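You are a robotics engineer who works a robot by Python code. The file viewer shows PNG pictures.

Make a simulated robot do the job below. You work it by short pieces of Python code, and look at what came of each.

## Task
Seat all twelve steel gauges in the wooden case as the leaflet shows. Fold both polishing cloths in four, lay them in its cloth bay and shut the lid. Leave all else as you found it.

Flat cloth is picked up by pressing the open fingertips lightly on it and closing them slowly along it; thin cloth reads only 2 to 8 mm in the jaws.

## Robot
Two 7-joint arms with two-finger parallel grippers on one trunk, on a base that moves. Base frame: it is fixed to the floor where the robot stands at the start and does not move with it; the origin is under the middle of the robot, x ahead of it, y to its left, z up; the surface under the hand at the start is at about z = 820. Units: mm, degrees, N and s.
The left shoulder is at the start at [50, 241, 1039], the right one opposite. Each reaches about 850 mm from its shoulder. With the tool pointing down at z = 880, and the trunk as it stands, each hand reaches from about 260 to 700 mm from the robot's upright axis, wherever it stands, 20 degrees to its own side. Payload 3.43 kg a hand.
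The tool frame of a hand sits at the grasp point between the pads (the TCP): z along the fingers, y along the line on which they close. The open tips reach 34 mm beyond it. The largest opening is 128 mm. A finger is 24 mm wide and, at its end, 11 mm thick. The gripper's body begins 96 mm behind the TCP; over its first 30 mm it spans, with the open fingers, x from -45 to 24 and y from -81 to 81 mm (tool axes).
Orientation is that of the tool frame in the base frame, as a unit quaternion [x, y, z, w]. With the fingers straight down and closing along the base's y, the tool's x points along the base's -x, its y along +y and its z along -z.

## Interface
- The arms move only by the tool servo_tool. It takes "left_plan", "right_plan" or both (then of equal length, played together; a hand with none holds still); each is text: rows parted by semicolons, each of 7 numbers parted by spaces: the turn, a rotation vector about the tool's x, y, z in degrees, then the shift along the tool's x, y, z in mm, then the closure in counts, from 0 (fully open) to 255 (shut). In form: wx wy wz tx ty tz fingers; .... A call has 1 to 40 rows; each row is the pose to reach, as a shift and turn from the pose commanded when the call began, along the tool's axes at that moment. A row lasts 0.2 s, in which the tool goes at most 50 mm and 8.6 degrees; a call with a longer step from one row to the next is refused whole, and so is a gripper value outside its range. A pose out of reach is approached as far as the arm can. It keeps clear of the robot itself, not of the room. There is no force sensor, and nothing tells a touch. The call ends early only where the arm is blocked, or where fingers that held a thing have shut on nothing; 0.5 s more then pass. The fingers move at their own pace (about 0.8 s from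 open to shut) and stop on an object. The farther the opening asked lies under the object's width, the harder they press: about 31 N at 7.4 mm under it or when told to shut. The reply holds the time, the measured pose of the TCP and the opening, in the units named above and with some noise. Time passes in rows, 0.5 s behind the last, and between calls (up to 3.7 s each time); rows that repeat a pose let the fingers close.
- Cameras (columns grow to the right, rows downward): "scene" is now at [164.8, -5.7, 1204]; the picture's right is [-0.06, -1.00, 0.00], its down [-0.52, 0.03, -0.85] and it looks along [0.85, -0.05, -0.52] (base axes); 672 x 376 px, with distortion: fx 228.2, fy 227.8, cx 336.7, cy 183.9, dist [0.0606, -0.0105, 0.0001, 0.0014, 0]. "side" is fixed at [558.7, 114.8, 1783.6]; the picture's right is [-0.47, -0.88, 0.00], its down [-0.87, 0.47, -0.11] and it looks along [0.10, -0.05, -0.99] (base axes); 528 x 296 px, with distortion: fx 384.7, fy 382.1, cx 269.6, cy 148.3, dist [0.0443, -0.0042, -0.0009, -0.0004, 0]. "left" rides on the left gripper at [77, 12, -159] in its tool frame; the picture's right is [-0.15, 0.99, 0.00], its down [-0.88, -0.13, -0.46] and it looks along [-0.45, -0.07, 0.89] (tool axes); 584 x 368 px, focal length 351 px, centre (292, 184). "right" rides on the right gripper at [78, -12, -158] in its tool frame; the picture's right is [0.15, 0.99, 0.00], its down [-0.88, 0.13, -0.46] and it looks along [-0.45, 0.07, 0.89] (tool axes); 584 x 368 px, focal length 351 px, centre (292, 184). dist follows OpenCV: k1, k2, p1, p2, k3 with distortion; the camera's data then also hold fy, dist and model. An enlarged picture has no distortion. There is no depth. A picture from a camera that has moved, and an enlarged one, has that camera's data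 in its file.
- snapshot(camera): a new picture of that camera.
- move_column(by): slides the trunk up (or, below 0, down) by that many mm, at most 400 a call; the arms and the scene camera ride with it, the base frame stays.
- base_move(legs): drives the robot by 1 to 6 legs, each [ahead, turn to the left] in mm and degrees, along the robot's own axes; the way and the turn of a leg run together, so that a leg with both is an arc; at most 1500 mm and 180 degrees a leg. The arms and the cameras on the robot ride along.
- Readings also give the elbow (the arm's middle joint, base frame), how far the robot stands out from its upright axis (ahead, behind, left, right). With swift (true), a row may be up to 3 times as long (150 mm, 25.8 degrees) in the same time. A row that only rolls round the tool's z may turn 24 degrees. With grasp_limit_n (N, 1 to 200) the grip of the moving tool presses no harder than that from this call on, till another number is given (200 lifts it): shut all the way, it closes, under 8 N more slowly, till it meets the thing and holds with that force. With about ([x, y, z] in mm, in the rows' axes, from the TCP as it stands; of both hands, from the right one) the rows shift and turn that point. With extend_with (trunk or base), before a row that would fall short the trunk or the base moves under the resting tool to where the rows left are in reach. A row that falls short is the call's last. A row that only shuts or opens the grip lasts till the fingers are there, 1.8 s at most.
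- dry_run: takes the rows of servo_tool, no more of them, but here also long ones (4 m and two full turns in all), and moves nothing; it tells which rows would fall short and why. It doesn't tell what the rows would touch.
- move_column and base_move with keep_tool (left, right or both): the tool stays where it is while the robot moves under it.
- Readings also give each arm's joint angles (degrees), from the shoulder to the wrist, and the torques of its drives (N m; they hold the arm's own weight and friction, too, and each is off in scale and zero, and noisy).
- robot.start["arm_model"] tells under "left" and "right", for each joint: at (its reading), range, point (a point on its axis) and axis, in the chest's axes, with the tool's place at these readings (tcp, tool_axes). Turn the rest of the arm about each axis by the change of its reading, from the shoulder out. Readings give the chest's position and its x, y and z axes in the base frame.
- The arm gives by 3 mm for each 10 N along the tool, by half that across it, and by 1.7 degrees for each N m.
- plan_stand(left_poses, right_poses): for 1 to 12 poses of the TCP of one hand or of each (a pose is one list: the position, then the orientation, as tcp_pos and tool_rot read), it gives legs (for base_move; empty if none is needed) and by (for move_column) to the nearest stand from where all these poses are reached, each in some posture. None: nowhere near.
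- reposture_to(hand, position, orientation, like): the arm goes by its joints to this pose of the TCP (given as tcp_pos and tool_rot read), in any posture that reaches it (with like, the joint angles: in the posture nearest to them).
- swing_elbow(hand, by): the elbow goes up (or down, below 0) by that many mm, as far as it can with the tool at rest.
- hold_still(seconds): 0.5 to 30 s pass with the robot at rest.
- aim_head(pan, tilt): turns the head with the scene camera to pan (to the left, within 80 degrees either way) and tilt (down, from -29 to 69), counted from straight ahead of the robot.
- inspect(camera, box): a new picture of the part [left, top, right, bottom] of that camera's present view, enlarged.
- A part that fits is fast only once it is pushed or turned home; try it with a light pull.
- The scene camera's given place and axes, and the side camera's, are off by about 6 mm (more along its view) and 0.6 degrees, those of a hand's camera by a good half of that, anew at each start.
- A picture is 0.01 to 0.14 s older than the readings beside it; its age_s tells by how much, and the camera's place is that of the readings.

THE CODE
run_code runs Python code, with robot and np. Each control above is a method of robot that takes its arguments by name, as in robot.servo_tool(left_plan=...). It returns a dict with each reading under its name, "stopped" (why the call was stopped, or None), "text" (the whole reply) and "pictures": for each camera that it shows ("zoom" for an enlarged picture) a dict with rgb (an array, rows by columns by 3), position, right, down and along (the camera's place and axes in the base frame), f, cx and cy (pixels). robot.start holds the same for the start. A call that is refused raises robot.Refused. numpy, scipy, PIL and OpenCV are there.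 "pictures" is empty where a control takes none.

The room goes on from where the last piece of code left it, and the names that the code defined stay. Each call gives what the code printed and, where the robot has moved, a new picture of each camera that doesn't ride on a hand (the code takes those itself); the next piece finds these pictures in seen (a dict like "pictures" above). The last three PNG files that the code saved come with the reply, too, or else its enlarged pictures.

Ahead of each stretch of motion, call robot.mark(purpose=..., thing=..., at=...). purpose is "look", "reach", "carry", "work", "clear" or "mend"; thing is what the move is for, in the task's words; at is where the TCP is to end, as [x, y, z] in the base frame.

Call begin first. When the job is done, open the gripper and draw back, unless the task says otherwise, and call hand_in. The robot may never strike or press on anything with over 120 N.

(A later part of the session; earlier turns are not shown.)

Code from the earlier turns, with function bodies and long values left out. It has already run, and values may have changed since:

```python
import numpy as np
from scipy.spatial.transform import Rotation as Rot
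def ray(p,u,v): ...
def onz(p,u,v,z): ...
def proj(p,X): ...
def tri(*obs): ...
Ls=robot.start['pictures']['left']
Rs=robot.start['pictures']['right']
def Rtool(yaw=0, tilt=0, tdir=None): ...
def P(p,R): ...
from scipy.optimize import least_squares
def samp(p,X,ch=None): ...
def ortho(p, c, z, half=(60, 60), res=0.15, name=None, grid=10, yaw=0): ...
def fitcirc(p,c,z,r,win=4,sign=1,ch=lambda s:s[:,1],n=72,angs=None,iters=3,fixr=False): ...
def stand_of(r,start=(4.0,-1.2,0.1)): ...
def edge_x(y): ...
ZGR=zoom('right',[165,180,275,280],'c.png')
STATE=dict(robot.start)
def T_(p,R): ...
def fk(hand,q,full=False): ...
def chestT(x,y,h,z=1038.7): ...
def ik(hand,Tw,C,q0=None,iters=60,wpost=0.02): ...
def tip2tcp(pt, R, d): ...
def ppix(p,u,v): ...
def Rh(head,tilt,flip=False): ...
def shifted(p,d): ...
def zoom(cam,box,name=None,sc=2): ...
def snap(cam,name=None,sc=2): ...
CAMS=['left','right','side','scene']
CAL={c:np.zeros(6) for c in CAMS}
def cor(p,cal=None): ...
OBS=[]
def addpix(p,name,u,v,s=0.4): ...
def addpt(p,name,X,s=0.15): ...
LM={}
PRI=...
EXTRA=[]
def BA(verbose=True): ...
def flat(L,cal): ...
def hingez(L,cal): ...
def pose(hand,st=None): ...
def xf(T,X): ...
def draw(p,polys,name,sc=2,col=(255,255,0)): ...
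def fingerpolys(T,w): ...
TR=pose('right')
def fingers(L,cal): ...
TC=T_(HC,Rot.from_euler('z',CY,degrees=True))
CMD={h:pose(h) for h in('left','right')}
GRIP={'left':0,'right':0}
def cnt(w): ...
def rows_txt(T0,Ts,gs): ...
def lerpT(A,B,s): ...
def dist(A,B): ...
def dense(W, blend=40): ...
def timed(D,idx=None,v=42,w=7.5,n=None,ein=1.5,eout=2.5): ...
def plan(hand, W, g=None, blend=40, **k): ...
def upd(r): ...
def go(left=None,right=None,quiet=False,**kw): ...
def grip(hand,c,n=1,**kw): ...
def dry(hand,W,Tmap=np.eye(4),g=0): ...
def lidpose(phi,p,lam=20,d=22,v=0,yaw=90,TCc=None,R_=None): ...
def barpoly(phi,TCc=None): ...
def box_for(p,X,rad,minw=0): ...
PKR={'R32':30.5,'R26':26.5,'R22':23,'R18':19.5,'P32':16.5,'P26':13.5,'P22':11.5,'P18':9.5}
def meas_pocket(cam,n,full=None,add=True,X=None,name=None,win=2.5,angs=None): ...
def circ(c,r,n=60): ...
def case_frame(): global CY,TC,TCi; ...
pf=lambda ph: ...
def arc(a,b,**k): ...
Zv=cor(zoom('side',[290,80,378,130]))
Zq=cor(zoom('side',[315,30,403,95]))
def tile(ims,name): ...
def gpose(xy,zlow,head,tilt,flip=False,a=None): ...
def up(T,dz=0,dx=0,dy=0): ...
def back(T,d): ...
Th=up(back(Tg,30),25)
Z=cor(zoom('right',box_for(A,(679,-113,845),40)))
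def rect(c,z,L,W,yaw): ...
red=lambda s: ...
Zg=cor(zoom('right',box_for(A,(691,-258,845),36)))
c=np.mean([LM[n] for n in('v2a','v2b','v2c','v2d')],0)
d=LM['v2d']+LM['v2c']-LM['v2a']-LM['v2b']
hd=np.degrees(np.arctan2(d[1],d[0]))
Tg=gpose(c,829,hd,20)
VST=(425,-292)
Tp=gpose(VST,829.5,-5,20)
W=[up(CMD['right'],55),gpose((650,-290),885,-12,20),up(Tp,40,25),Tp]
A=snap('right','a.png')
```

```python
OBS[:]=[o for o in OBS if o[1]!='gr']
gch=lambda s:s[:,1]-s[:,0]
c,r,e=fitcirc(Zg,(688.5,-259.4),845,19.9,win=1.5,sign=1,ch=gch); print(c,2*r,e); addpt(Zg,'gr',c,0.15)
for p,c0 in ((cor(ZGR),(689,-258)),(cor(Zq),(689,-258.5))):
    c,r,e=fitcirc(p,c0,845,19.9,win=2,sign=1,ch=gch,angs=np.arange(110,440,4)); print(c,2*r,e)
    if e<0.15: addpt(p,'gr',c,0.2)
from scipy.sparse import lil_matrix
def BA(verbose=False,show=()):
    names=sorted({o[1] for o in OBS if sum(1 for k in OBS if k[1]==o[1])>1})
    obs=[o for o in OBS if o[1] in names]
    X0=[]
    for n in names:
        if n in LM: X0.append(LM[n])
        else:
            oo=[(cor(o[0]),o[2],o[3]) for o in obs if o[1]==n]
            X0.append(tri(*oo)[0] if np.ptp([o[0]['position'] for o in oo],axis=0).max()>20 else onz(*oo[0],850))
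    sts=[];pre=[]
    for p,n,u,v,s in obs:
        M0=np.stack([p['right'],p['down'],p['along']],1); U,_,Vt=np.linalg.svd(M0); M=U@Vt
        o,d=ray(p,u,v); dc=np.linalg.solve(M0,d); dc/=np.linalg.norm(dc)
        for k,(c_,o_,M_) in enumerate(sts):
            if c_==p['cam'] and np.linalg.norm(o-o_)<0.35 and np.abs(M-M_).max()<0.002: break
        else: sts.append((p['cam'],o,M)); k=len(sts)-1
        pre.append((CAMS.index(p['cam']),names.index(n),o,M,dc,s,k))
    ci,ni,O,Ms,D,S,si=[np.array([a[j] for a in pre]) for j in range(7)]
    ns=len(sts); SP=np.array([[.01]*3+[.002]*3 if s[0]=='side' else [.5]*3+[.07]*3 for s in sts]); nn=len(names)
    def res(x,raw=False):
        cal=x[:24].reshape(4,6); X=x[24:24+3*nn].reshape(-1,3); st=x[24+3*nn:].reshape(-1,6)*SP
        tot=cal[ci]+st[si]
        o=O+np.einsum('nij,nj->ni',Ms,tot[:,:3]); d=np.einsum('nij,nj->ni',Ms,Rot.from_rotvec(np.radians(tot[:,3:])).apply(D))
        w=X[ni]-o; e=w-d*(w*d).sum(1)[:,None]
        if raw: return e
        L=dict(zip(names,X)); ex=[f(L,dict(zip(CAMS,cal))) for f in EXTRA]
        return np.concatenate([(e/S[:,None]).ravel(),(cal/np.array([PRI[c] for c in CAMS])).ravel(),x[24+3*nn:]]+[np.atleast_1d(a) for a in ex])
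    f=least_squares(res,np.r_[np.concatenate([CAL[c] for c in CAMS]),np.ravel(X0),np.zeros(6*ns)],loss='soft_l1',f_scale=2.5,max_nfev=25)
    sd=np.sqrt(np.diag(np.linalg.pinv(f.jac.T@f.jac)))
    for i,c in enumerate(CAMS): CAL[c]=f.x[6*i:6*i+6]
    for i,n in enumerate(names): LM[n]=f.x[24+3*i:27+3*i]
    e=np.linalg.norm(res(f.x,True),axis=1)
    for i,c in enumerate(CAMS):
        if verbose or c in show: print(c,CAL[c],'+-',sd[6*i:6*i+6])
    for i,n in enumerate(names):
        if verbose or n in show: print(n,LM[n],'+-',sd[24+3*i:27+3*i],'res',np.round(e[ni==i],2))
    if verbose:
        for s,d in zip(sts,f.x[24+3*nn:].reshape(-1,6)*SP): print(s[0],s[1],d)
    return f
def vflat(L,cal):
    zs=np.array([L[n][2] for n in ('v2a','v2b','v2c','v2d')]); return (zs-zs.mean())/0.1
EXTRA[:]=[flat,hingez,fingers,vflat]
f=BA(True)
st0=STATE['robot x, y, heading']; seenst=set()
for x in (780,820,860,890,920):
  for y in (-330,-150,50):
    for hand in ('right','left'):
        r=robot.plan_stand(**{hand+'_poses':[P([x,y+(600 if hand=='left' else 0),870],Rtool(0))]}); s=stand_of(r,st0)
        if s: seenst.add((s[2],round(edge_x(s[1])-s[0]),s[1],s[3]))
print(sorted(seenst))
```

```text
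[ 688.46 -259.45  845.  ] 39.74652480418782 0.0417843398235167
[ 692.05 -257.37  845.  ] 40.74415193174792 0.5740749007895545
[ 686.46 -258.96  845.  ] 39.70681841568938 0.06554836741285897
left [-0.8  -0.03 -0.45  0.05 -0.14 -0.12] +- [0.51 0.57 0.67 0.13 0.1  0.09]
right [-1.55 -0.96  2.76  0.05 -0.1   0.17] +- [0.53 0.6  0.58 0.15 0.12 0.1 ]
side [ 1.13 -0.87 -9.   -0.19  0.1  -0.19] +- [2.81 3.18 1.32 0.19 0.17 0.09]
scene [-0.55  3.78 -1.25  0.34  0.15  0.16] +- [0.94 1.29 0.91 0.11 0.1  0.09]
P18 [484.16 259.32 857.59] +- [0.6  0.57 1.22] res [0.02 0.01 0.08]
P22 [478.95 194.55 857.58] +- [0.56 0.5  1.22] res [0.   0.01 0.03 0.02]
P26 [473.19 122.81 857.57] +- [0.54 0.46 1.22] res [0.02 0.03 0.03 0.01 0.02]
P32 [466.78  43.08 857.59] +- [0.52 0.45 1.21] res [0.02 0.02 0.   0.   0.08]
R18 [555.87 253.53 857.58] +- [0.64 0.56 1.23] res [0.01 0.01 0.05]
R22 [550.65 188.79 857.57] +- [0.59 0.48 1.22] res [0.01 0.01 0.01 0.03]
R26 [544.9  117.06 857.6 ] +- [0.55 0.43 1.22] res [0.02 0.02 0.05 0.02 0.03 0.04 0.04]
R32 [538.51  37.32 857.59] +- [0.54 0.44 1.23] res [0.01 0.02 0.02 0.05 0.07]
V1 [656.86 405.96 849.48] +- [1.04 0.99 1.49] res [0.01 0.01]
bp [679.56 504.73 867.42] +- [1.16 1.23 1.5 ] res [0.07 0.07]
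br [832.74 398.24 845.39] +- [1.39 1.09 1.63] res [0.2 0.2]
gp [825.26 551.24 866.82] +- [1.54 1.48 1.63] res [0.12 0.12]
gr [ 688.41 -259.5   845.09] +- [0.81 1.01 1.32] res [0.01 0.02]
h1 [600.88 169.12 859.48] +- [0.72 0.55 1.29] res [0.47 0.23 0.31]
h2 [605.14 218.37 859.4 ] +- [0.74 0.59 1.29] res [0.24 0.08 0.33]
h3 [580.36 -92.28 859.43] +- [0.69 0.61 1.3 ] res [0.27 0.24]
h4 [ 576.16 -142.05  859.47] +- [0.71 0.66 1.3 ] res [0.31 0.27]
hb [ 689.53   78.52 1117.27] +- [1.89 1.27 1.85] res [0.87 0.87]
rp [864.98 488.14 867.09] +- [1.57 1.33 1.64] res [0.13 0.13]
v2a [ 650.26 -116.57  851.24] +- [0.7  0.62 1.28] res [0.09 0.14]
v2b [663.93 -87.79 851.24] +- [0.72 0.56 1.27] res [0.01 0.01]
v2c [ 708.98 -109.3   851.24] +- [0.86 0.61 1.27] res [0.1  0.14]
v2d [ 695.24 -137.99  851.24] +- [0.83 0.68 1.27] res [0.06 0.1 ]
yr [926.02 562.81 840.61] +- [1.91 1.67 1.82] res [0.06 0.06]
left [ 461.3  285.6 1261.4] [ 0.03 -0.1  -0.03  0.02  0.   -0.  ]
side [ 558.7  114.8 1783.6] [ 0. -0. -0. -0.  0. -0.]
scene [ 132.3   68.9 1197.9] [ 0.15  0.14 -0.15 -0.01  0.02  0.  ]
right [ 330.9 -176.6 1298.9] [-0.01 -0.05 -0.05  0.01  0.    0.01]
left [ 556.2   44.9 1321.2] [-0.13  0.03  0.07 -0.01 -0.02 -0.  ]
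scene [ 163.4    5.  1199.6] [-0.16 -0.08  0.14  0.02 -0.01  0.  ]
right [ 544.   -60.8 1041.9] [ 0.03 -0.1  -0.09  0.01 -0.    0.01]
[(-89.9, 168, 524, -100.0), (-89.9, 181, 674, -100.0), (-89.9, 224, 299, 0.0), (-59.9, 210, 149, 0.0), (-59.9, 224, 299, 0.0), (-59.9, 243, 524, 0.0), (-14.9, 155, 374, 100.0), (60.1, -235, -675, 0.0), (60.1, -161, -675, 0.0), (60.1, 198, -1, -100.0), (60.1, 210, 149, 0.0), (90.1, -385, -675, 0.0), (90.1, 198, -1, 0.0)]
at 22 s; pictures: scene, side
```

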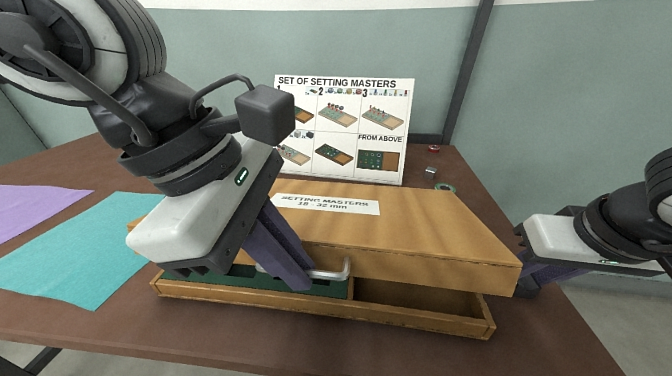

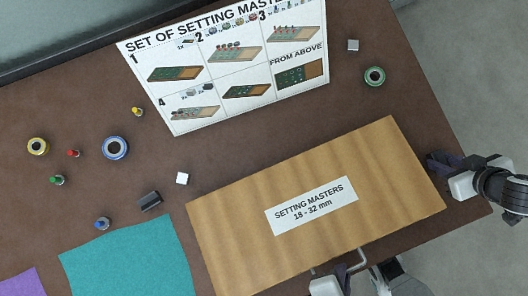

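```python
case_frame()
Al=cor(snap('left'))
for z in (780,850,920): print(z,[onz(Al,u,v,z)[:2].round() for u,v in [(530,2),(545,110),(562,150),(583,172)]])
print('knee',onz(Al,415,160,450))
gr=LM['gr']
Tg=gpose(gr,832,35,22,True)
Th=up(back(Tg,20),25)
T1=up(CMD['right'],50)
Tmid=gpose((540,-320),905,-80,0)
print(dry('right',[T1,Tmid,Th,Tg]))
q=STATE['right_joint angles']
for T in (T1,Tmid,Th,Tg):
    q,e,el,wr=ik('right',T,chestT(0,0,0),q); print(q.round(),round(e,1),el.round(),wr.round())
Tpl=gpose(LM['R26'],857,50,22,True)
q,e,el,wr=ik('right',Tpl,chestT(112,10,20),q); print(q.round(),round(e,1),el.round(),wr.round())
```

```text
780 [array([127., -32.]), array([127.,  65.]), array([118., 104.]), array([104., 128.])]
850 [array([159., -16.]), array([159.,  62.]), array([151.,  94.]), array([140., 113.])]
920 [array([190.,  -1.]), array([190.,  59.]), array([184.,  83.]), array([176.,  98.])]
knee [205.95 120.61 450.  ]
every row is in reach
[ 118.   70. -100.  127.  -90.   88. -118.] 0.0 [ 162. -525. 1094.] [ 337. -284. 1137.]
[ 113.   44. -103.   73.  -75.   98.  -72.] 0.0 [ 269. -442. 1128.] [ 540. -320. 1175.]
[102.  33. -95.  52. -77.  76. -17.] 0.0 [ 314. -395. 1091.] [ 603. -319. 1130.]
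[ 96.  33. -91.  52. -81.  73. -17.] 0.0 [ 319. -394. 1064.] [ 609. -315. 1087.]
[107.  33. -94. 118. -93.  76.  57.] 0.0 [ 538. -253. 1115.] [ 482.   43. 1112.]
at 22 s; pictures: scene, side
```

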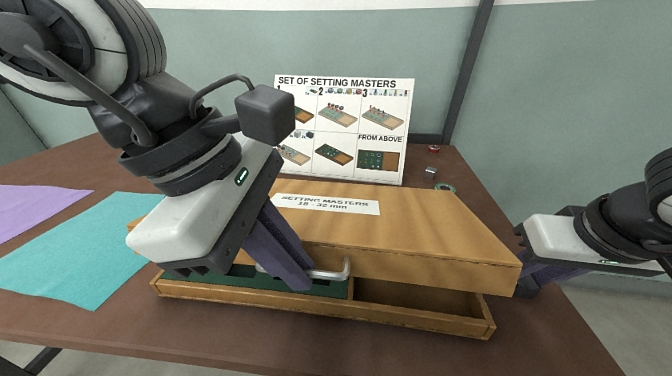

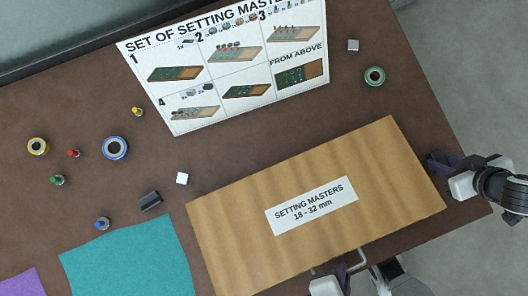

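```python
robot.mark(purpose='clear',thing='V-block gauge',at=[float(a) for a in T1[:3,3]])
grip('right',cnt(52),quiet=True)
robot.mark(purpose='reach',thing='green ring gauge',at=[float(a) for a in Tg[:3,3]])
go(right=plan('right',[T1,Tmid,Th],[None,cnt(74),cnt(74)],blend=[25,80],w=8.2))
A=cor(snap('right','a.png'))
Zg2=cor(zoom('right',box_for(A,LM['gr'],36)))
c,r,e=fitcirc(Zg2,LM['gr'],LM['gr'][2],19.9,win=1.5,sign=1,ch=gch); print(c,2*r,e)
draw(Zg2,[circ(c,r),circ(c-[0,0,2],26),circ([c[0],c[1],820],26)],'b.png')
```

```text
right t 27.7 pos [ 675.5 -268.4  911.3] err [ 0.32  0.36 -0.26] 0.21 deg w 73.4 q [ 112.   31. -119.   52.  -58.   68.  -20.] elbow [310.0, -384.0, 1130.0] chest z 1038.3
[ 688.51 -258.89  845.09] 39.72393183306028 0.0033440827038404564
at 28 s; pictures: scene, side, a.png, b.png
```

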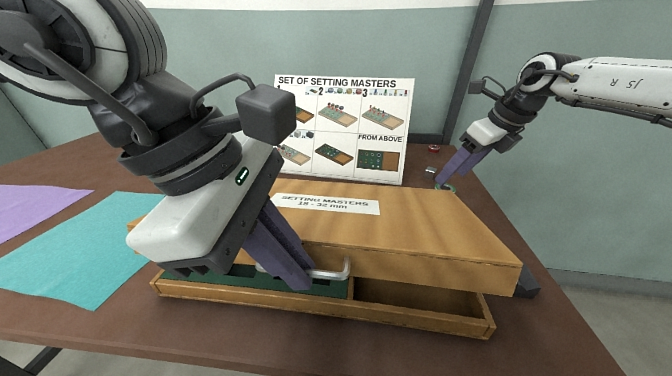

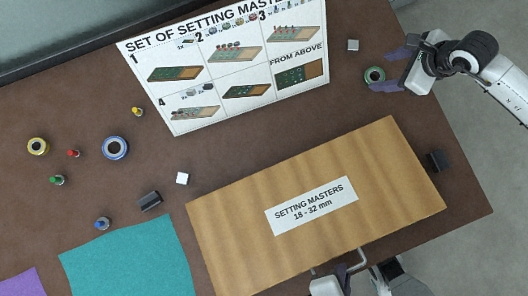

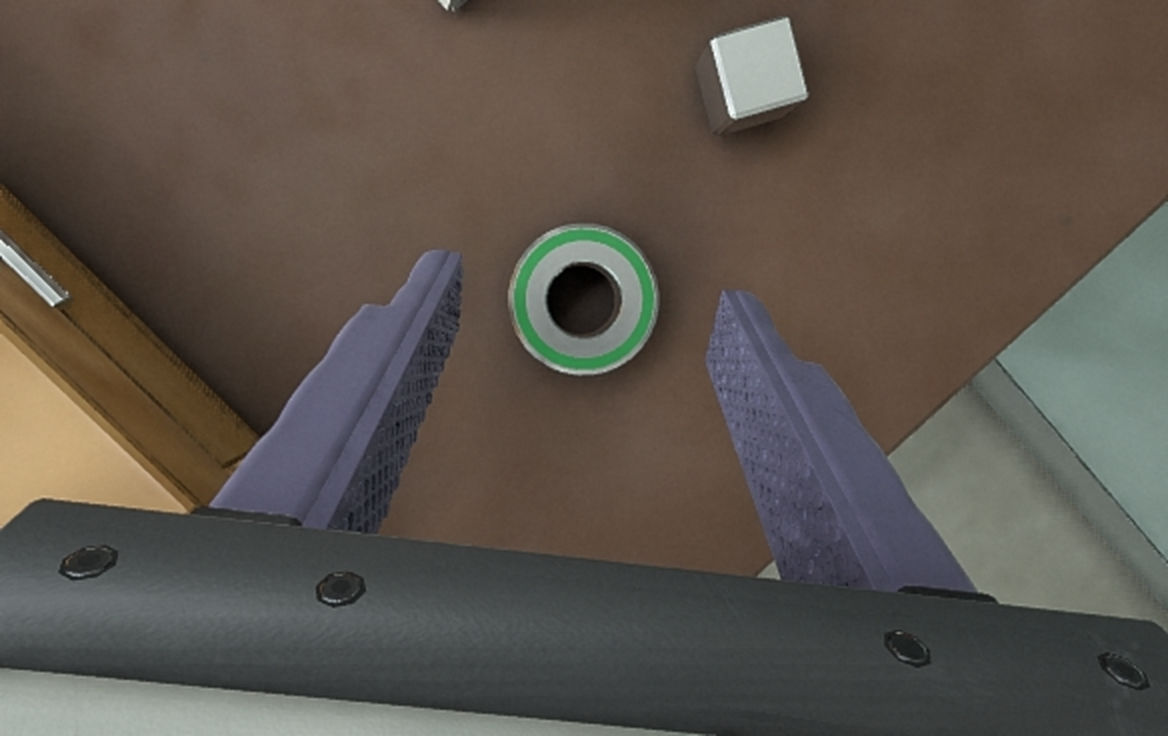

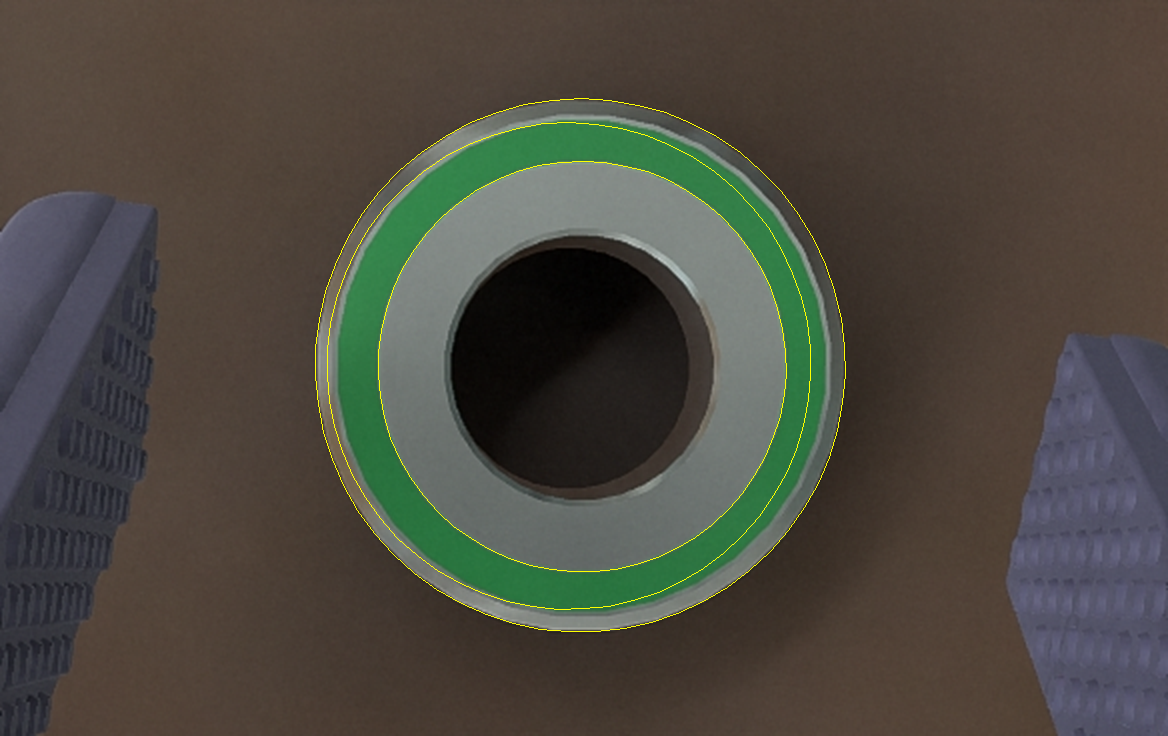

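```python
addpt(Zg2,'gr',c,0.1)
Zcu=cor(zoom('right',box_for(A,(784,-250,848),26)))
f=BA(show=('gr','right'))
c,r,e=fitcirc(cor(Zg2),LM['gr'],LM['gr'][2],19.9,win=1.5,sign=1,ch=gch)
Tg=gpose(c,832.5,35,22,True)
go(right=plan('right',[up(Tg,16),Tg],v=30,blend=14))
grip('right',255)
def toolT(p):
    # tool pose that goes with a hand picture (from the told camera pose)
    raw=p['raw'] if p.get('cord') else p
    M=np.stack([raw['right'],raw['down'],raw['along']],1); U,_,Vt=np.linalg.svd(M)
    return T_(raw['position'],U@Vt)@np.linalg.inv(MOUNT[raw['cam']])
def camT(raw):
    M=np.stack([raw['right'],raw['down'],raw['along']],1); U,_,Vt=np.linalg.svd(M); return T_(raw['position'],U@Vt)
MOUNT={'left':np.linalg.inv(T_([539.7,275.1,1102.7],Rot.from_quat([0,1,0,0.0005])))@camT(Ls),'right':np.linalg.inv(TR)@camT(Rs)}
A=cor(snap('right'))
print(MOUNT['right'],np.linalg.inv(pose('right'))@camT(A['raw']))
Zh=cor(zoom('right',box_for(A,c,34),'a.png'))
c2,r2,e2=fitcirc(Zh,c,c[2],19.9,win=2.5,sign=1,ch=gch); print(c2,2*r2,e2)
RING_T=np.linalg.inv(toolT(Zh))@T_(c2,np.eye(3)); print(RING_T)
```

```text
right [-1.53 -1.    2.78  0.03 -0.1   0.16] +- [0.52 0.6  0.56 0.15 0.12 0.1 ]
gr [ 688.39 -259.1   845.42] +- [0.47 0.51 1.04] res [0.01 0.05 0.01]
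right t 28.8 pos [ 681.4 -263.4  868.1] err [ 0.01  0.49 -0.42] 0.31 deg w 73.4 q [ 107.   30. -119.   52.  -59.   63.  -20.] elbow [317.0, -382.0, 1110.0] chest z 1038.3
right t 30.1 pos [ 681.2 -263.8  868.6] err [-0.19  0.09  0.08] 0.04 deg w 51.5 q [ 107.   30. -119.   52.  -59.   63.  -20.] elbow [317.0, -383.0, 1110.0] chest z 1038.2
[[   0.15   -0.88   -0.45   77.2 ]
 [   0.99    0.13    0.07  -10.9 ]
 [  -0.     -0.45    0.89 -158.6 ]
 [   0.      0.      0.      1.  ]] [[   0.15   -0.88   -0.45   78.11]
 [   0.99    0.13    0.07  -11.46]
 [   0.     -0.46    0.89 -158.38]
 [   0.      0.      0.      1.  ]]
[ 687.97 -258.2   845.42] 39.62653201786529 0.002678348106535111
[[ 0.76  0.53  0.37 -1.03]
 [ 0.57 -0.82 -0.    0.09]
 [ 0.3   0.21 -0.93 24.73]
 [ 0.    0.    0.    1.  ]]
at 30 s; pictures: scene, side, a.png
```

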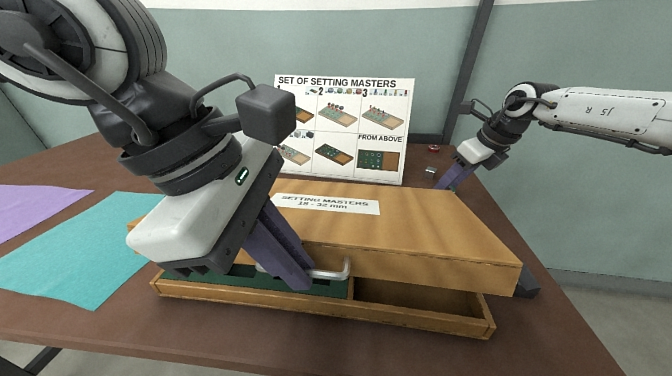

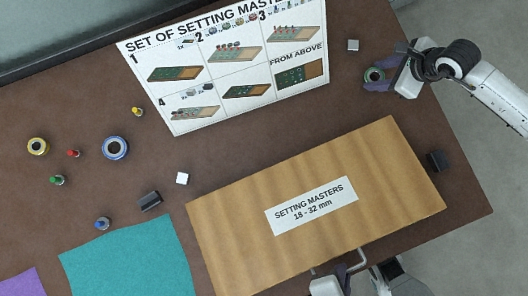

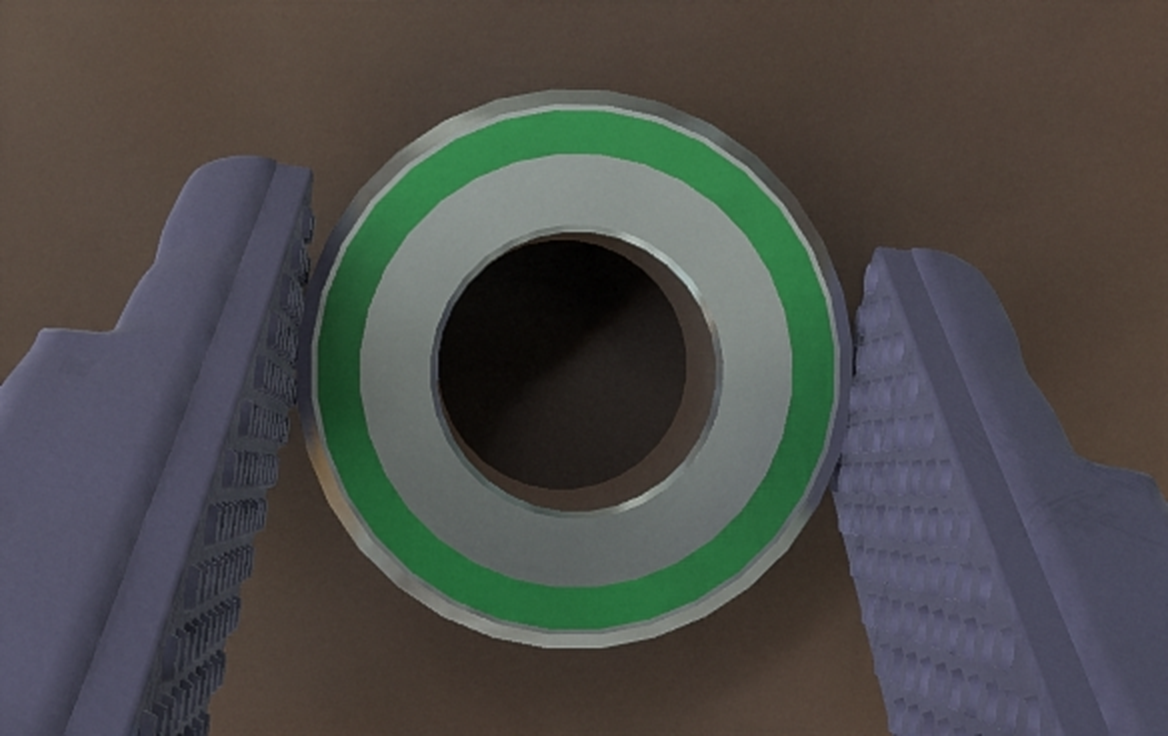

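```python
np.set_printoptions(precision=4,suppress=True,linewidth=150)
for i in range(3):
    r=robot.snapshot(camera='right'); p=r['pictures']['right']; print(list(r.keys()),repr(r['text'])); print(p['position'],p['right'],p['down'],p['along'])
print(STATE['right_tcp_pos'],STATE['right_tool_rot'])
print(np.linalg.inv(pose('right'))@camT(p))
print(np.linalg.inv(CMD['right'])@camT(p))
print(MOUNT['right'])
print(np.linalg.inv(pose('left'))@camT(robot.snapshot(camera='left')['pictures']['left'])); print(MOUNT['left'])
print(robot.start['text'][:600])
np.set_printoptions(precision=2,suppress=True,linewidth=150)
```

```text
['stopped', 'text', 'taken', 'pictures'] 'taken'
[ 685.3 -246.8 1044.7] [ 0.6784 -0.7327  0.0541] [-0.734  -0.6727  0.0936] [-0.0322 -0.1032 -0.9941]
['stopped', 'text', 'taken', 'pictures'] 'taken'
[ 685.3 -246.8 1044.7] [ 0.6784 -0.7327  0.0541] [-0.734  -0.6727  0.0936] [-0.0322 -0.1032 -0.9941]
['stopped', 'text', 'taken', 'pictures'] 'taken'
[ 685.3 -246.8 1044.7] [ 0.6784 -0.7327  0.0541] [-0.734  -0.6727  0.0936] [-0.0322 -0.1032 -0.9941]
[681.2, -263.8, 868.6] [0.936, 0.295, 0.182, -0.057]
[[   0.1459   -0.8802   -0.4517   78.1078]
 [   0.9893    0.1305    0.0654  -11.4596]
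 [   0.0013   -0.4564    0.8898 -158.382 ]
 [   0.        0.        0.        1.    ]]
[[   0.1459   -0.8801   -0.4517   78.055 ]
 [   0.9893    0.13      0.0661  -11.7591]
 [   0.0006   -0.4566    0.8897 -158.4805]
 [   0.        0.        0.        1.    ]]
[[   0.1458   -0.8813   -0.4495   77.2   ]
 [   0.9893    0.1297    0.0667  -10.9   ]
 [  -0.0004   -0.4544    0.8908 -158.6   ]
 [   0.        0.        0.        1.    ]]
[[  -0.1464   -0.8807   -0.4506   78.8199]
 [   0.9892   -0.1307   -0.066    12.1238]
 [  -0.0007   -0.4554    0.8903 -158.4648]
 [   0.        0.        0.        1.    ]]
[[  -0.146    -0.8812   -0.4497   78.2413]
 [   0.9893   -0.1298   -0.0669   10.5   ]
 [   0.0006   -0.4546    0.8907 -158.7783]
 [   0.        0.        0.        1.    ]]
t: 0.0
left_tcp_pos: [539.7, 275.1, 1102.7]
left_tool_rot: [0.0, 1.0, 0.0, 0.001]
left_grip_width: 128.2
left_joint angles: [134.3, 23.0, -124.3, 47.1, -51.5, 107.8, -162.1]
left_joint torques: [9.03, -1.83, 4.83, -3.96, 0.04, 0.07, 0.03]
left_elbow: [267.0, 347.0, 1235.0]
right_tcp_pos: [408.1, -165.7, 1140.3]
right_tool_rot: [0.0, 1.0, 0.0, 0.0]
right_grip_width: 128.2
right_joint angles: [155.0, 23.4, -126.0, 78.4, -34.4, 102.1, -138.5]
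right_joint torques: [11.8, -0.61, 2.19, -4.93, 0.01, -0.02, 0.13]
right_elbow: [183.0, -349.0, 1297.0]
trunk travel left (down, up): [-210.0, 191.0]
robot
at 30 s; pictures: none, as the robot has not moved
```

```python
Twait=gpose((520,-315),930,40,22,True)
pr=plan('right',[up(CMD['right'],60),Twait],255,blend=40,v=30)
Ts=arc(15,104.6,v=30,eout=4)
robot.mark(purpose='work',thing='lid, open again',at=[float(a) for a in Ts[-1][:3,3]])
go(left=(Ts,[255]*len(Ts)),right=pr)
A=cor(snap('left')); draw(A,[barpoly(105)],'a.png')
Sx=cor(snap('scene'))
for n in('R32','P18'): meas_pocket('scene',n,Sx,add=False)
B=cor(zoom('scene',[290,60,400,130])); draw(B,[barpoly(105)],'b.png')
```

```text
left t 34.1 pos [ 674.9   39.  1136.2] err [0.68 0.22 0.34] 0.23 deg w 9.7 q [ 122.   -2. -110.   20.  -48.   80.  -76.] elbow [315.0, 214.0, 1199.0] chest z 1038.2
right t 34.1 pos [ 513.8 -320.5  966. ] err [ 0.43  0.06 -0.02] 0.27 deg w 51.5 q [ 134.   61. -122.   94.  -65.   75.  -12.] elbow [177.0, -503.0, 1146.0] chest z 1038.2
scene R32 [538.22  36.86 857.64] d 60.8 e 0.1 vs [-0.32 -0.52  0.  ]
scene P18 [483.91 258.98 857.63] d 18.99 e 0.05 vs [-0.25 -0.34  0.  ]
at 34 s; pictures: scene, side, a.png, b.png
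```

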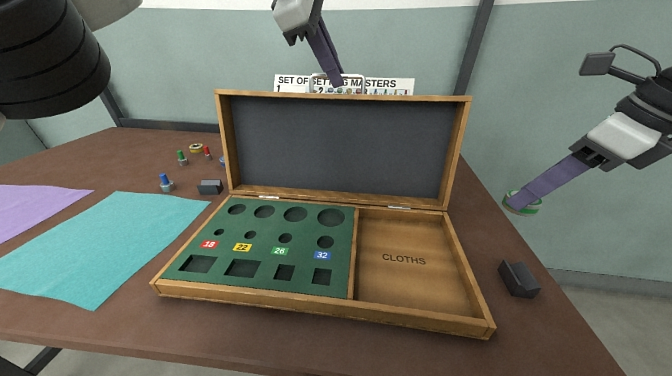

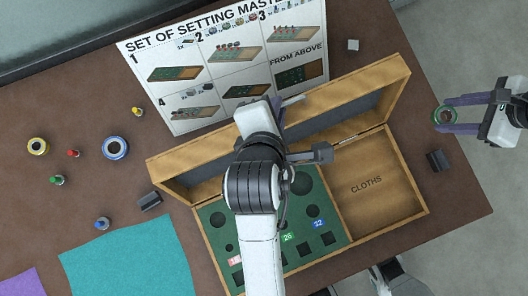

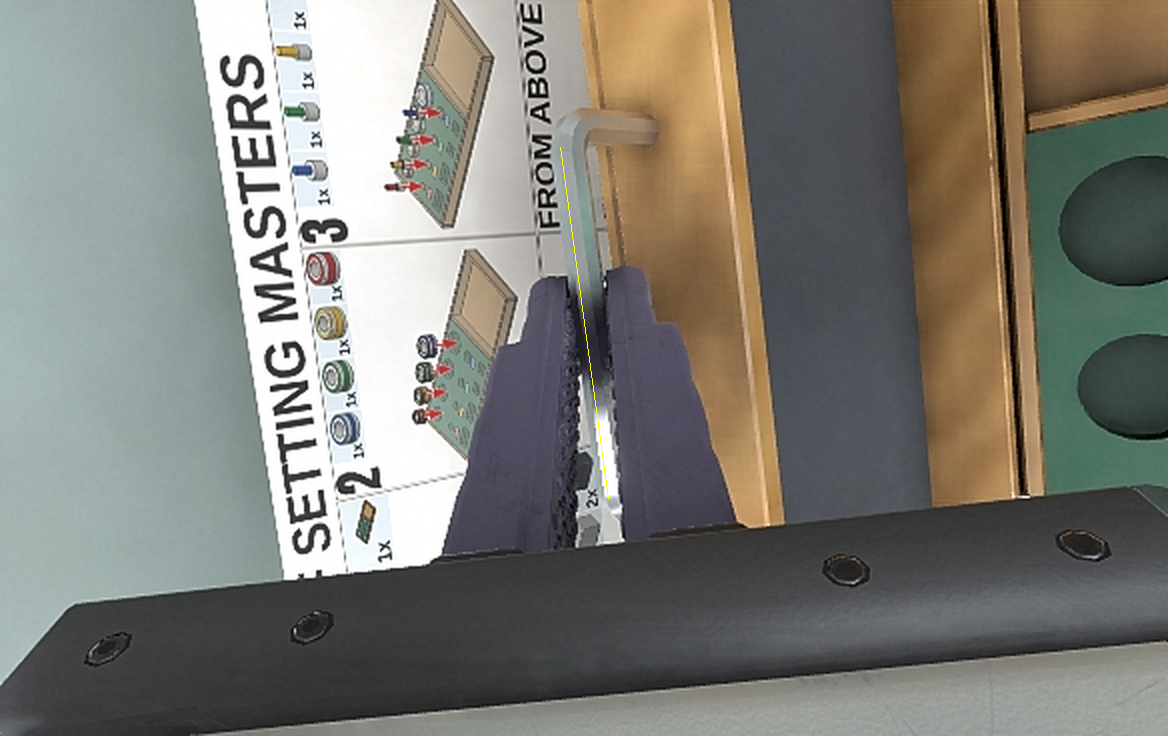

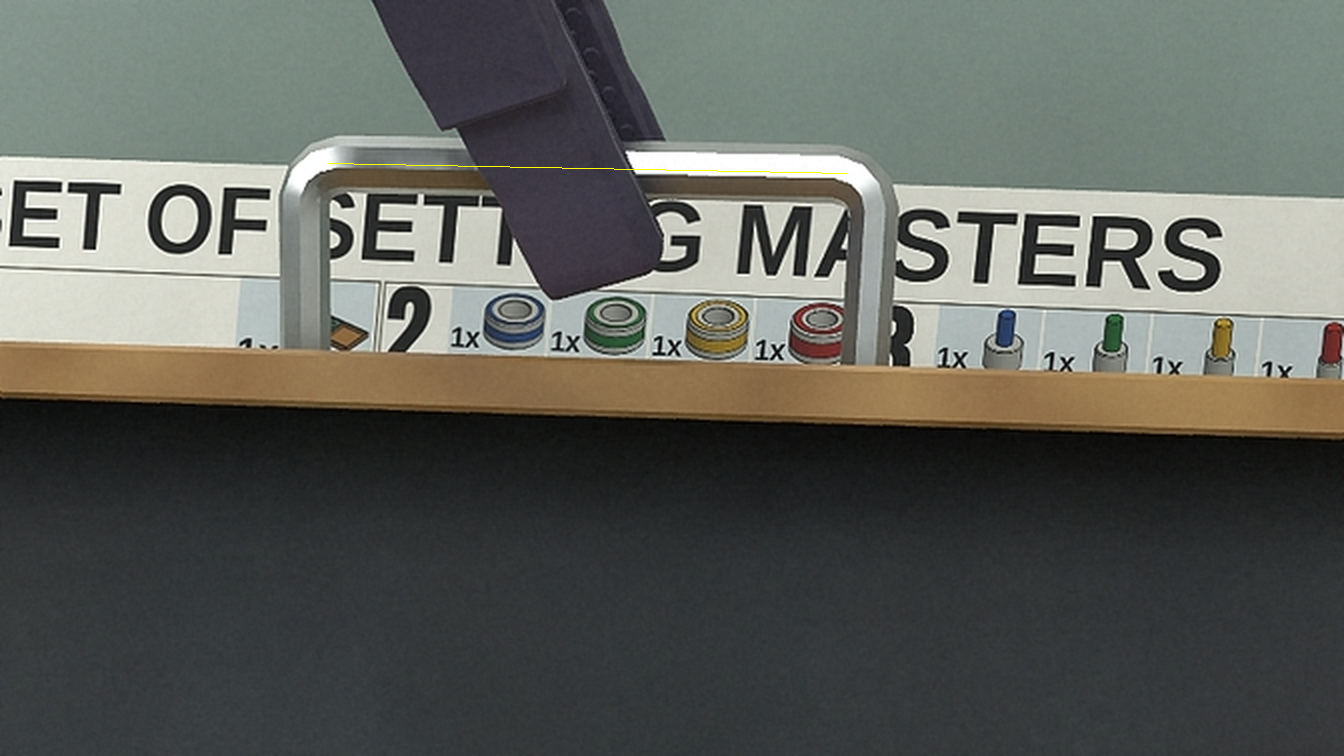

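```python
PARKL=gpose((390,360),1020,-50,10,True)
robot.mark(purpose='clear',thing='lid handle',at=[float(a) for a in PARKL[:3,3]])
grip('left',cnt(24),quiet=True,grasp_limit_n=200)
# ring frame: origin at its bottom centre, z up
HOLD={}
HOLD['right']=np.linalg.inv(CMD['right']@np.linalg.inv(Twait)@Tg)@T_([c2[0],c2[1],820.5],Rot.from_euler('z',35,degrees=True))
def tool_for(hand,xyz,head): return T_(xyz,Rot.from_euler('z',head,degrees=True))@np.linalg.inv(HOLD[hand])
FZ=LM['R26'][2]
Th=tool_for('right',[*LM['R26'][:2],FZ+14],50)
pl=plan('left',[back(CMD['left'],50),up(PARKL,70,60,-80),PARKL],[None,cnt(82),cnt(82)],blend=[20,70])
pr=plan('right',[up(Th,35,-20,-50),Th],255,blend=45,v=36,ein=4,eout=3.5)
print(len(pl[0]),len(pr[0]))
robot.mark(purpose='carry',thing='green ring gauge',at=[float(a) for a in up(Th,-24)[:3,3]])
go(left=pl,right=pr)
A=cor(snap('right','a.png'))
Sx=cor(snap('scene')); Bz=cor(zoom('scene',box_for(Sx,[*LM['R26'][:2],FZ+15],50),'b.png'))
```

```text
14 17
left t 38.4 pos [ 387.4  363.  1055.8] err [-0.07 -0.01  0.23] 0.25 deg w 81.7 q [ 153.   67. -121.   99.  -59.  105.  -18.] elbow [121.0, 520.0, 1157.0] chest z 1038.7
right t 38.4 pos [540.4 109.8 919.1] err [ 0.36 -0.1  -0.57] 0.17 deg w 51.5 q [ 118.   -2. -113.   68.  -60.   59.   13.] elbow [327.0, -212.0, 1176.0] chest z 1038.7
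at 38 s; pictures: scene, side, a.png, b.png
```

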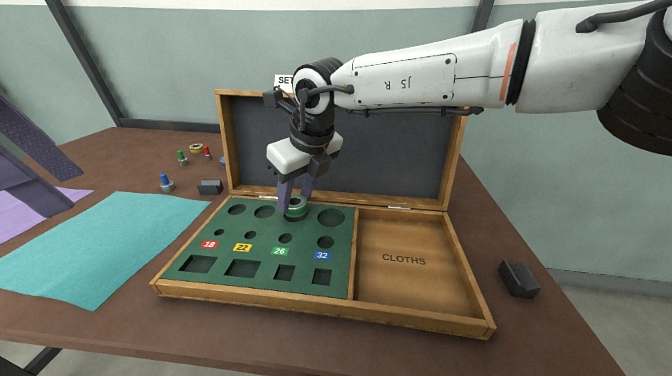

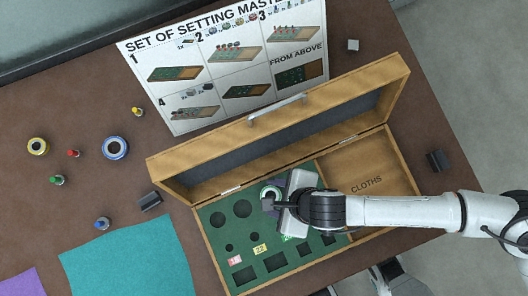

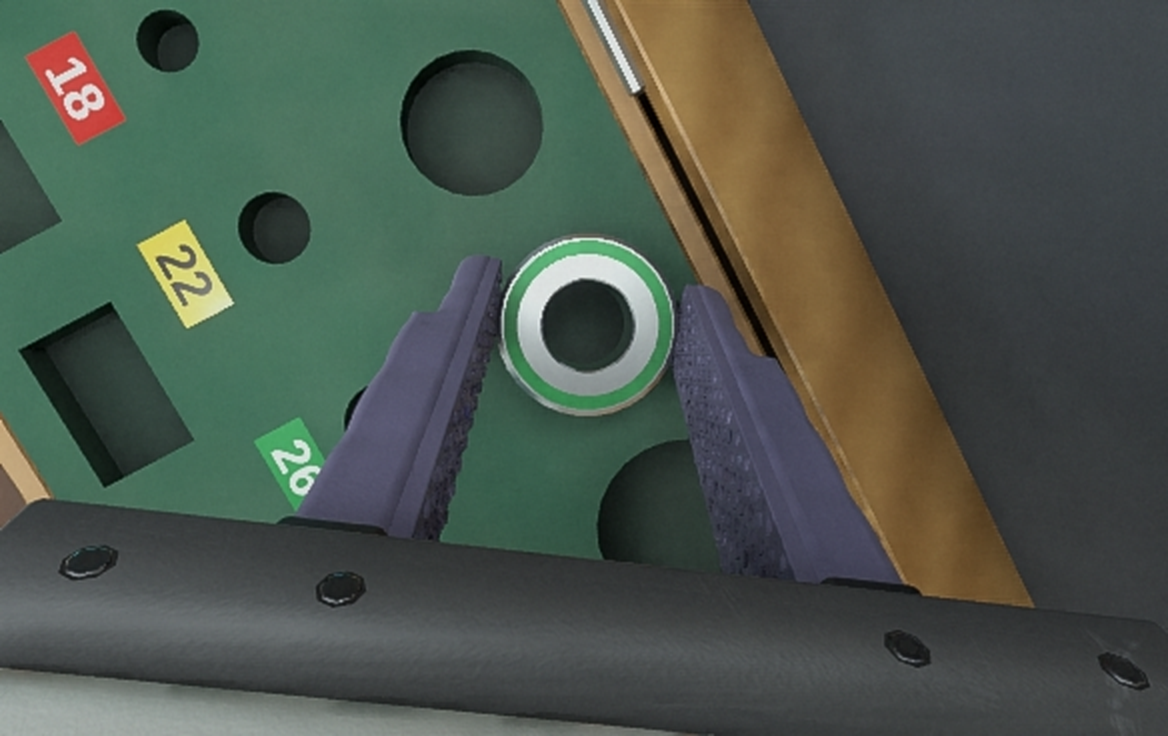

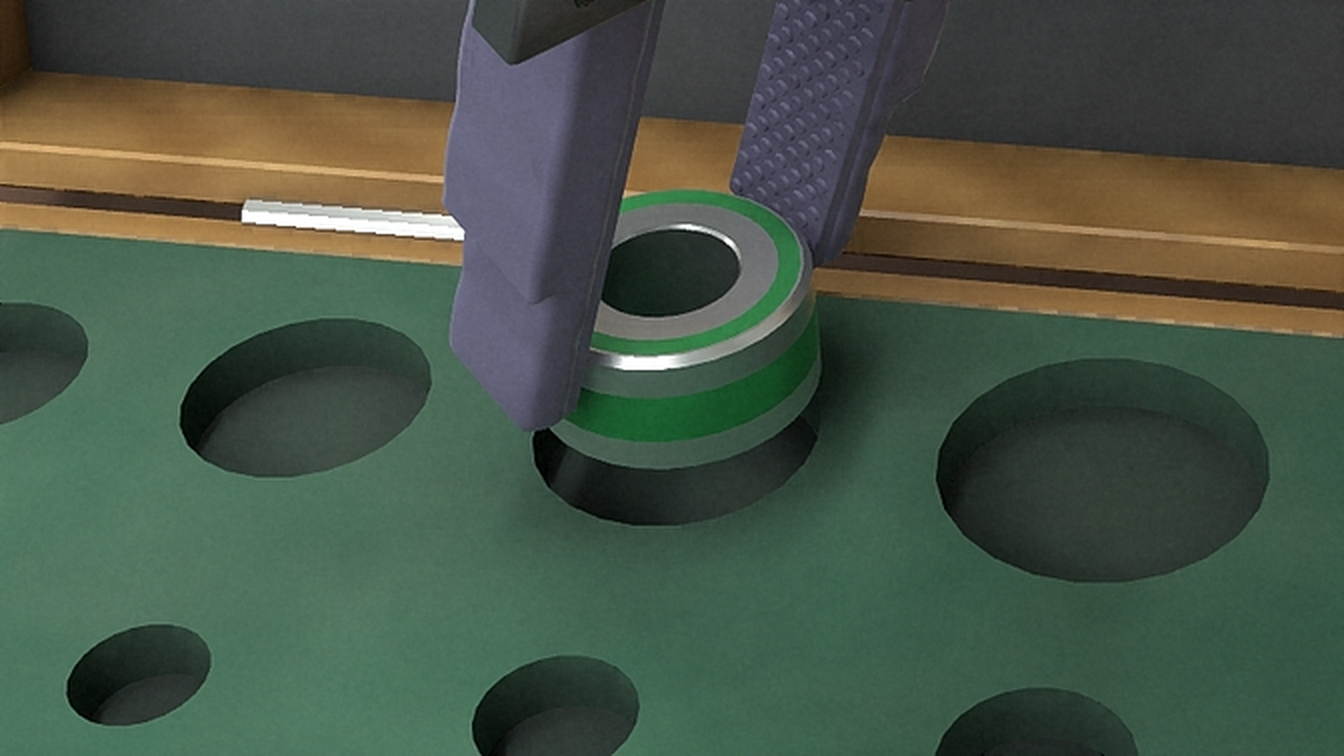

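```python
CM={'R32':(-52,-5.1),'R26':(-52,74.9),'R22':(-52,146.9),'R18':(-52,211.9),'P32':(-124,-5.1),'P26':(-124,74.9),'P22':(-124,146.9),'P18':(-124,211.9)}
CASE={'T':TC@T_([0,0,FZ-TC[2,3]],np.eye(3))}   # felt-level frame
def cw(uv,dz=0,T=None): return xf(CASE['T'] if T is None else T,[uv[0],uv[1],dz])[0]
def simfit(model,meas,campos,z0,wts=None,fixscale=False):
    a=np.array([complex(*m) for m in model]); b=np.array([complex(*m[:2]) for m in meas]); w=np.ones(len(a)) if wts is None else np.array(wts,float)
    am=(a*w).sum()/w.sum(); bm=(b*w).sum()/w.sum(); k=(w*np.conj(a-am)*(b-bm)).sum()/(w*abs(a-am)**2).sum()
    if fixscale: k/=abs(k)
    s=abs(k); t=bm-k*am; resid=abs(k*a+t-b)
    cp=complex(*campos[:2]); t2=cp+(t-cp)/s; z=campos[2]-(campos[2]-z0)/s
    return T_([t2.real,t2.imag,z],Rot.from_euler('z',np.angle(k))),resid
def locate_case(cam,names,full=None,add=False,rects=(),win=2.5):
    full=full or cor(snap(cam)); mod=[];me=[]; z0=CASE['T'][2,3]
    for n in names:
        angs=None
        if isinstance(n,tuple): n,angs=n[0],np.arange(n[1],n[2],3)
        X=cw(CM[n]); z=cor(zoom(cam,box_for(full,X,PKR[n]+5)))
        c,r,e=fitcirc(z,X,z0,PKR[n]-(0.08 if n[0]=='R' else 0),win=win,angs=angs,fixr=angs is not None)
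        print('  ',n,c[:2],'d %.2f e %.2f'%(2*r,e),'off',(c-X)[:2])
        if e<0.15:
            mod.append(CM[n]); me.append(c)
            if add and angs is None: addpt(z,n,c,0.1)
    for n in rects:
        c,yaw,L,W,e=fit_rect_pocket(cam,n,full)
        if e<0.15: mod.append(CM[n]); me.append(c)
    T,resid=simfit(mod,me,full['position'],z0); print('case',T[:3,3],'yaw %.2f'%np.degrees(np.arctan2(T[1,0],T[0,0])),'resid',resid)
    return T
def locate_top(cam,X,d,ch,sign=1,full=None,rad=None,win=2.0,name=None):
    full=full or cor(snap(cam)); z=cor(zoom(cam,box_for(full,X,rad or d/2+12)))
    c,r,e=fitcirc(z,X,X[2],d/2,win=win,sign=sign,ch=ch); o=z['position']; c3=o+(c-o)*d/(2*r)
    print('top',c,'d %.2f e %.2f'%(2*r,e),'->',c3)
    if name: draw(z,[circ(c,r)],name)
    return c3,z
Tc=locate_case('right',['R22','P22','P18',('R32',75,170)],A,add=True)
top,zt=locate_top('right',xf(CMD['right']@HOLD['right'],[0,0,24])[0],39.88,gch,full=A)
tgt=cw(CM['R26'],T=Tc); print('target',tgt,'delta',tgt-(top-[0,0,24]))
draw(Bz,[circ(top,19.94),circ(top-[0,0,24],26),circ(tgt,26.5)],'b.png')
draw(zt,[circ(top-[0,0,24],13)],'a.png')
```

```text
R22 [550.05 190.03] d 45.97 e 0.05 off [-0.52  1.15]
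   P22 [478.06 195.84] d 23.10 e 0.05 off [-0.74  1.19]
   P18 [483.23 260.82] d 19.11 e 0.05 off [-0.78  1.38]
   R32 [537.98  38.22] d 60.84 e 0.05 off [-0.41  0.85]
case [590.21  39.39 858.26] yaw -4.54 resid [0.08 0.02 0.04 0.03]
top [545.67 116.93 895.65] d 39.72 e 0.01 -> [545.69 116.88 894.83]
target [544.31 118.17 858.26] delta [ -1.39   1.29 -12.58]
at 38 s; pictures: b.png, a.png
```

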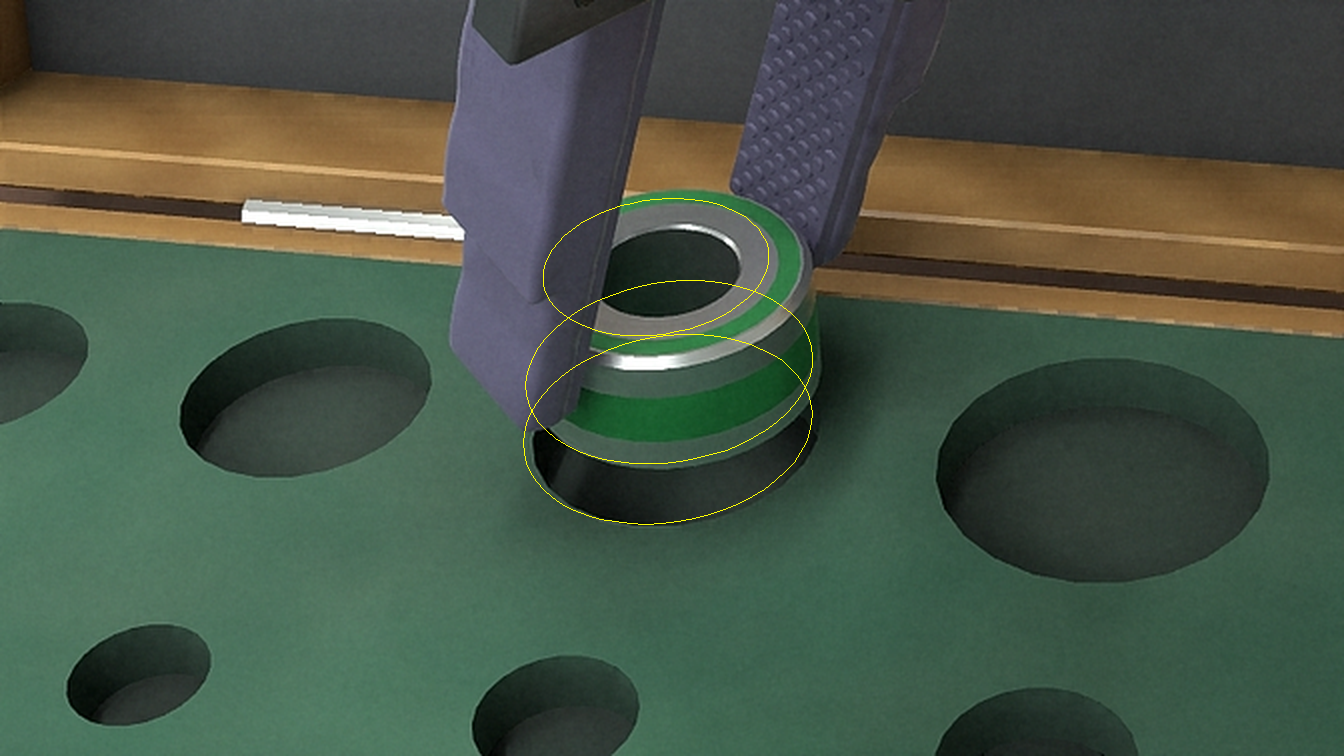

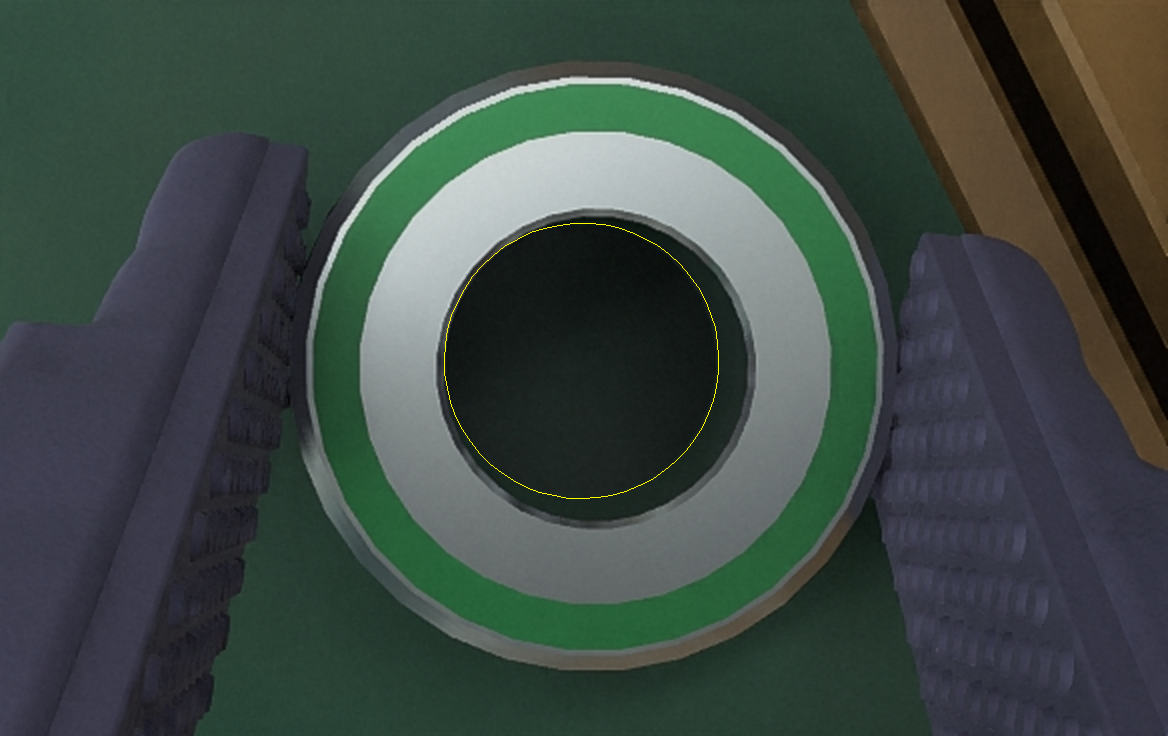

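```python
CASE['T']=Tc
def shift(hand,d,n=3,**k):
    T0=CMD[hand]; ss=(1-np.cos(np.linspace(0,np.pi,n+1)[1:]))/2
    return go(**{hand:([up(T0,d[2]*s,d[0]*s,d[1]*s) for s in ss],[GRIP[hand]]*n)},**k)
d=tgt-(top-[0,0,24]); shift('right',d+[0,0,3],3)
A=cor(snap('right'))
Tc=locate_case('right',['R22','P22',('R32',75,170)],A)
top,zt=locate_top('right',top+d+[0,0,3],39.88,gch,full=A)
tgt=cw(CM['R26'],T=Tc); print('target',tgt,'delta',tgt-(top-[0,0,24]))
Bz=cor(zoom('scene',box_for(Sx,[*LM['R26'][:2],FZ+10],45),'b.png'))
```

```text
right t 39.5 pos [539.2 111.4 909.8] err [ 0.55  0.21 -0.29] 0.12 deg w 51.5 q [ 117.   -2. -114.   69.  -60.   58.   14.] elbow [328.0, -211.0, 1173.0] chest z 1038.7
   R22 [550.   190.08] d 45.80 e 0.05 off [-0.01  0.13]
   P22 [478.27 195.84] d 23.02 e 0.05 off [0.04 0.19]
   R32 [538.1   38.71] d 60.84 e 0.05 off [0.13 0.28]
case [590.32  39.64 858.11] yaw -4.51 resid [0.05 0.05 0.02]
top [544.55 118.62 885.26] d 39.91 e 0.04 -> [544.55 118.63 885.41]
target [544.36 118.4  858.11] delta [-0.18 -0.23 -3.3 ]
at 39 s; pictures: scene, side, b.png
```

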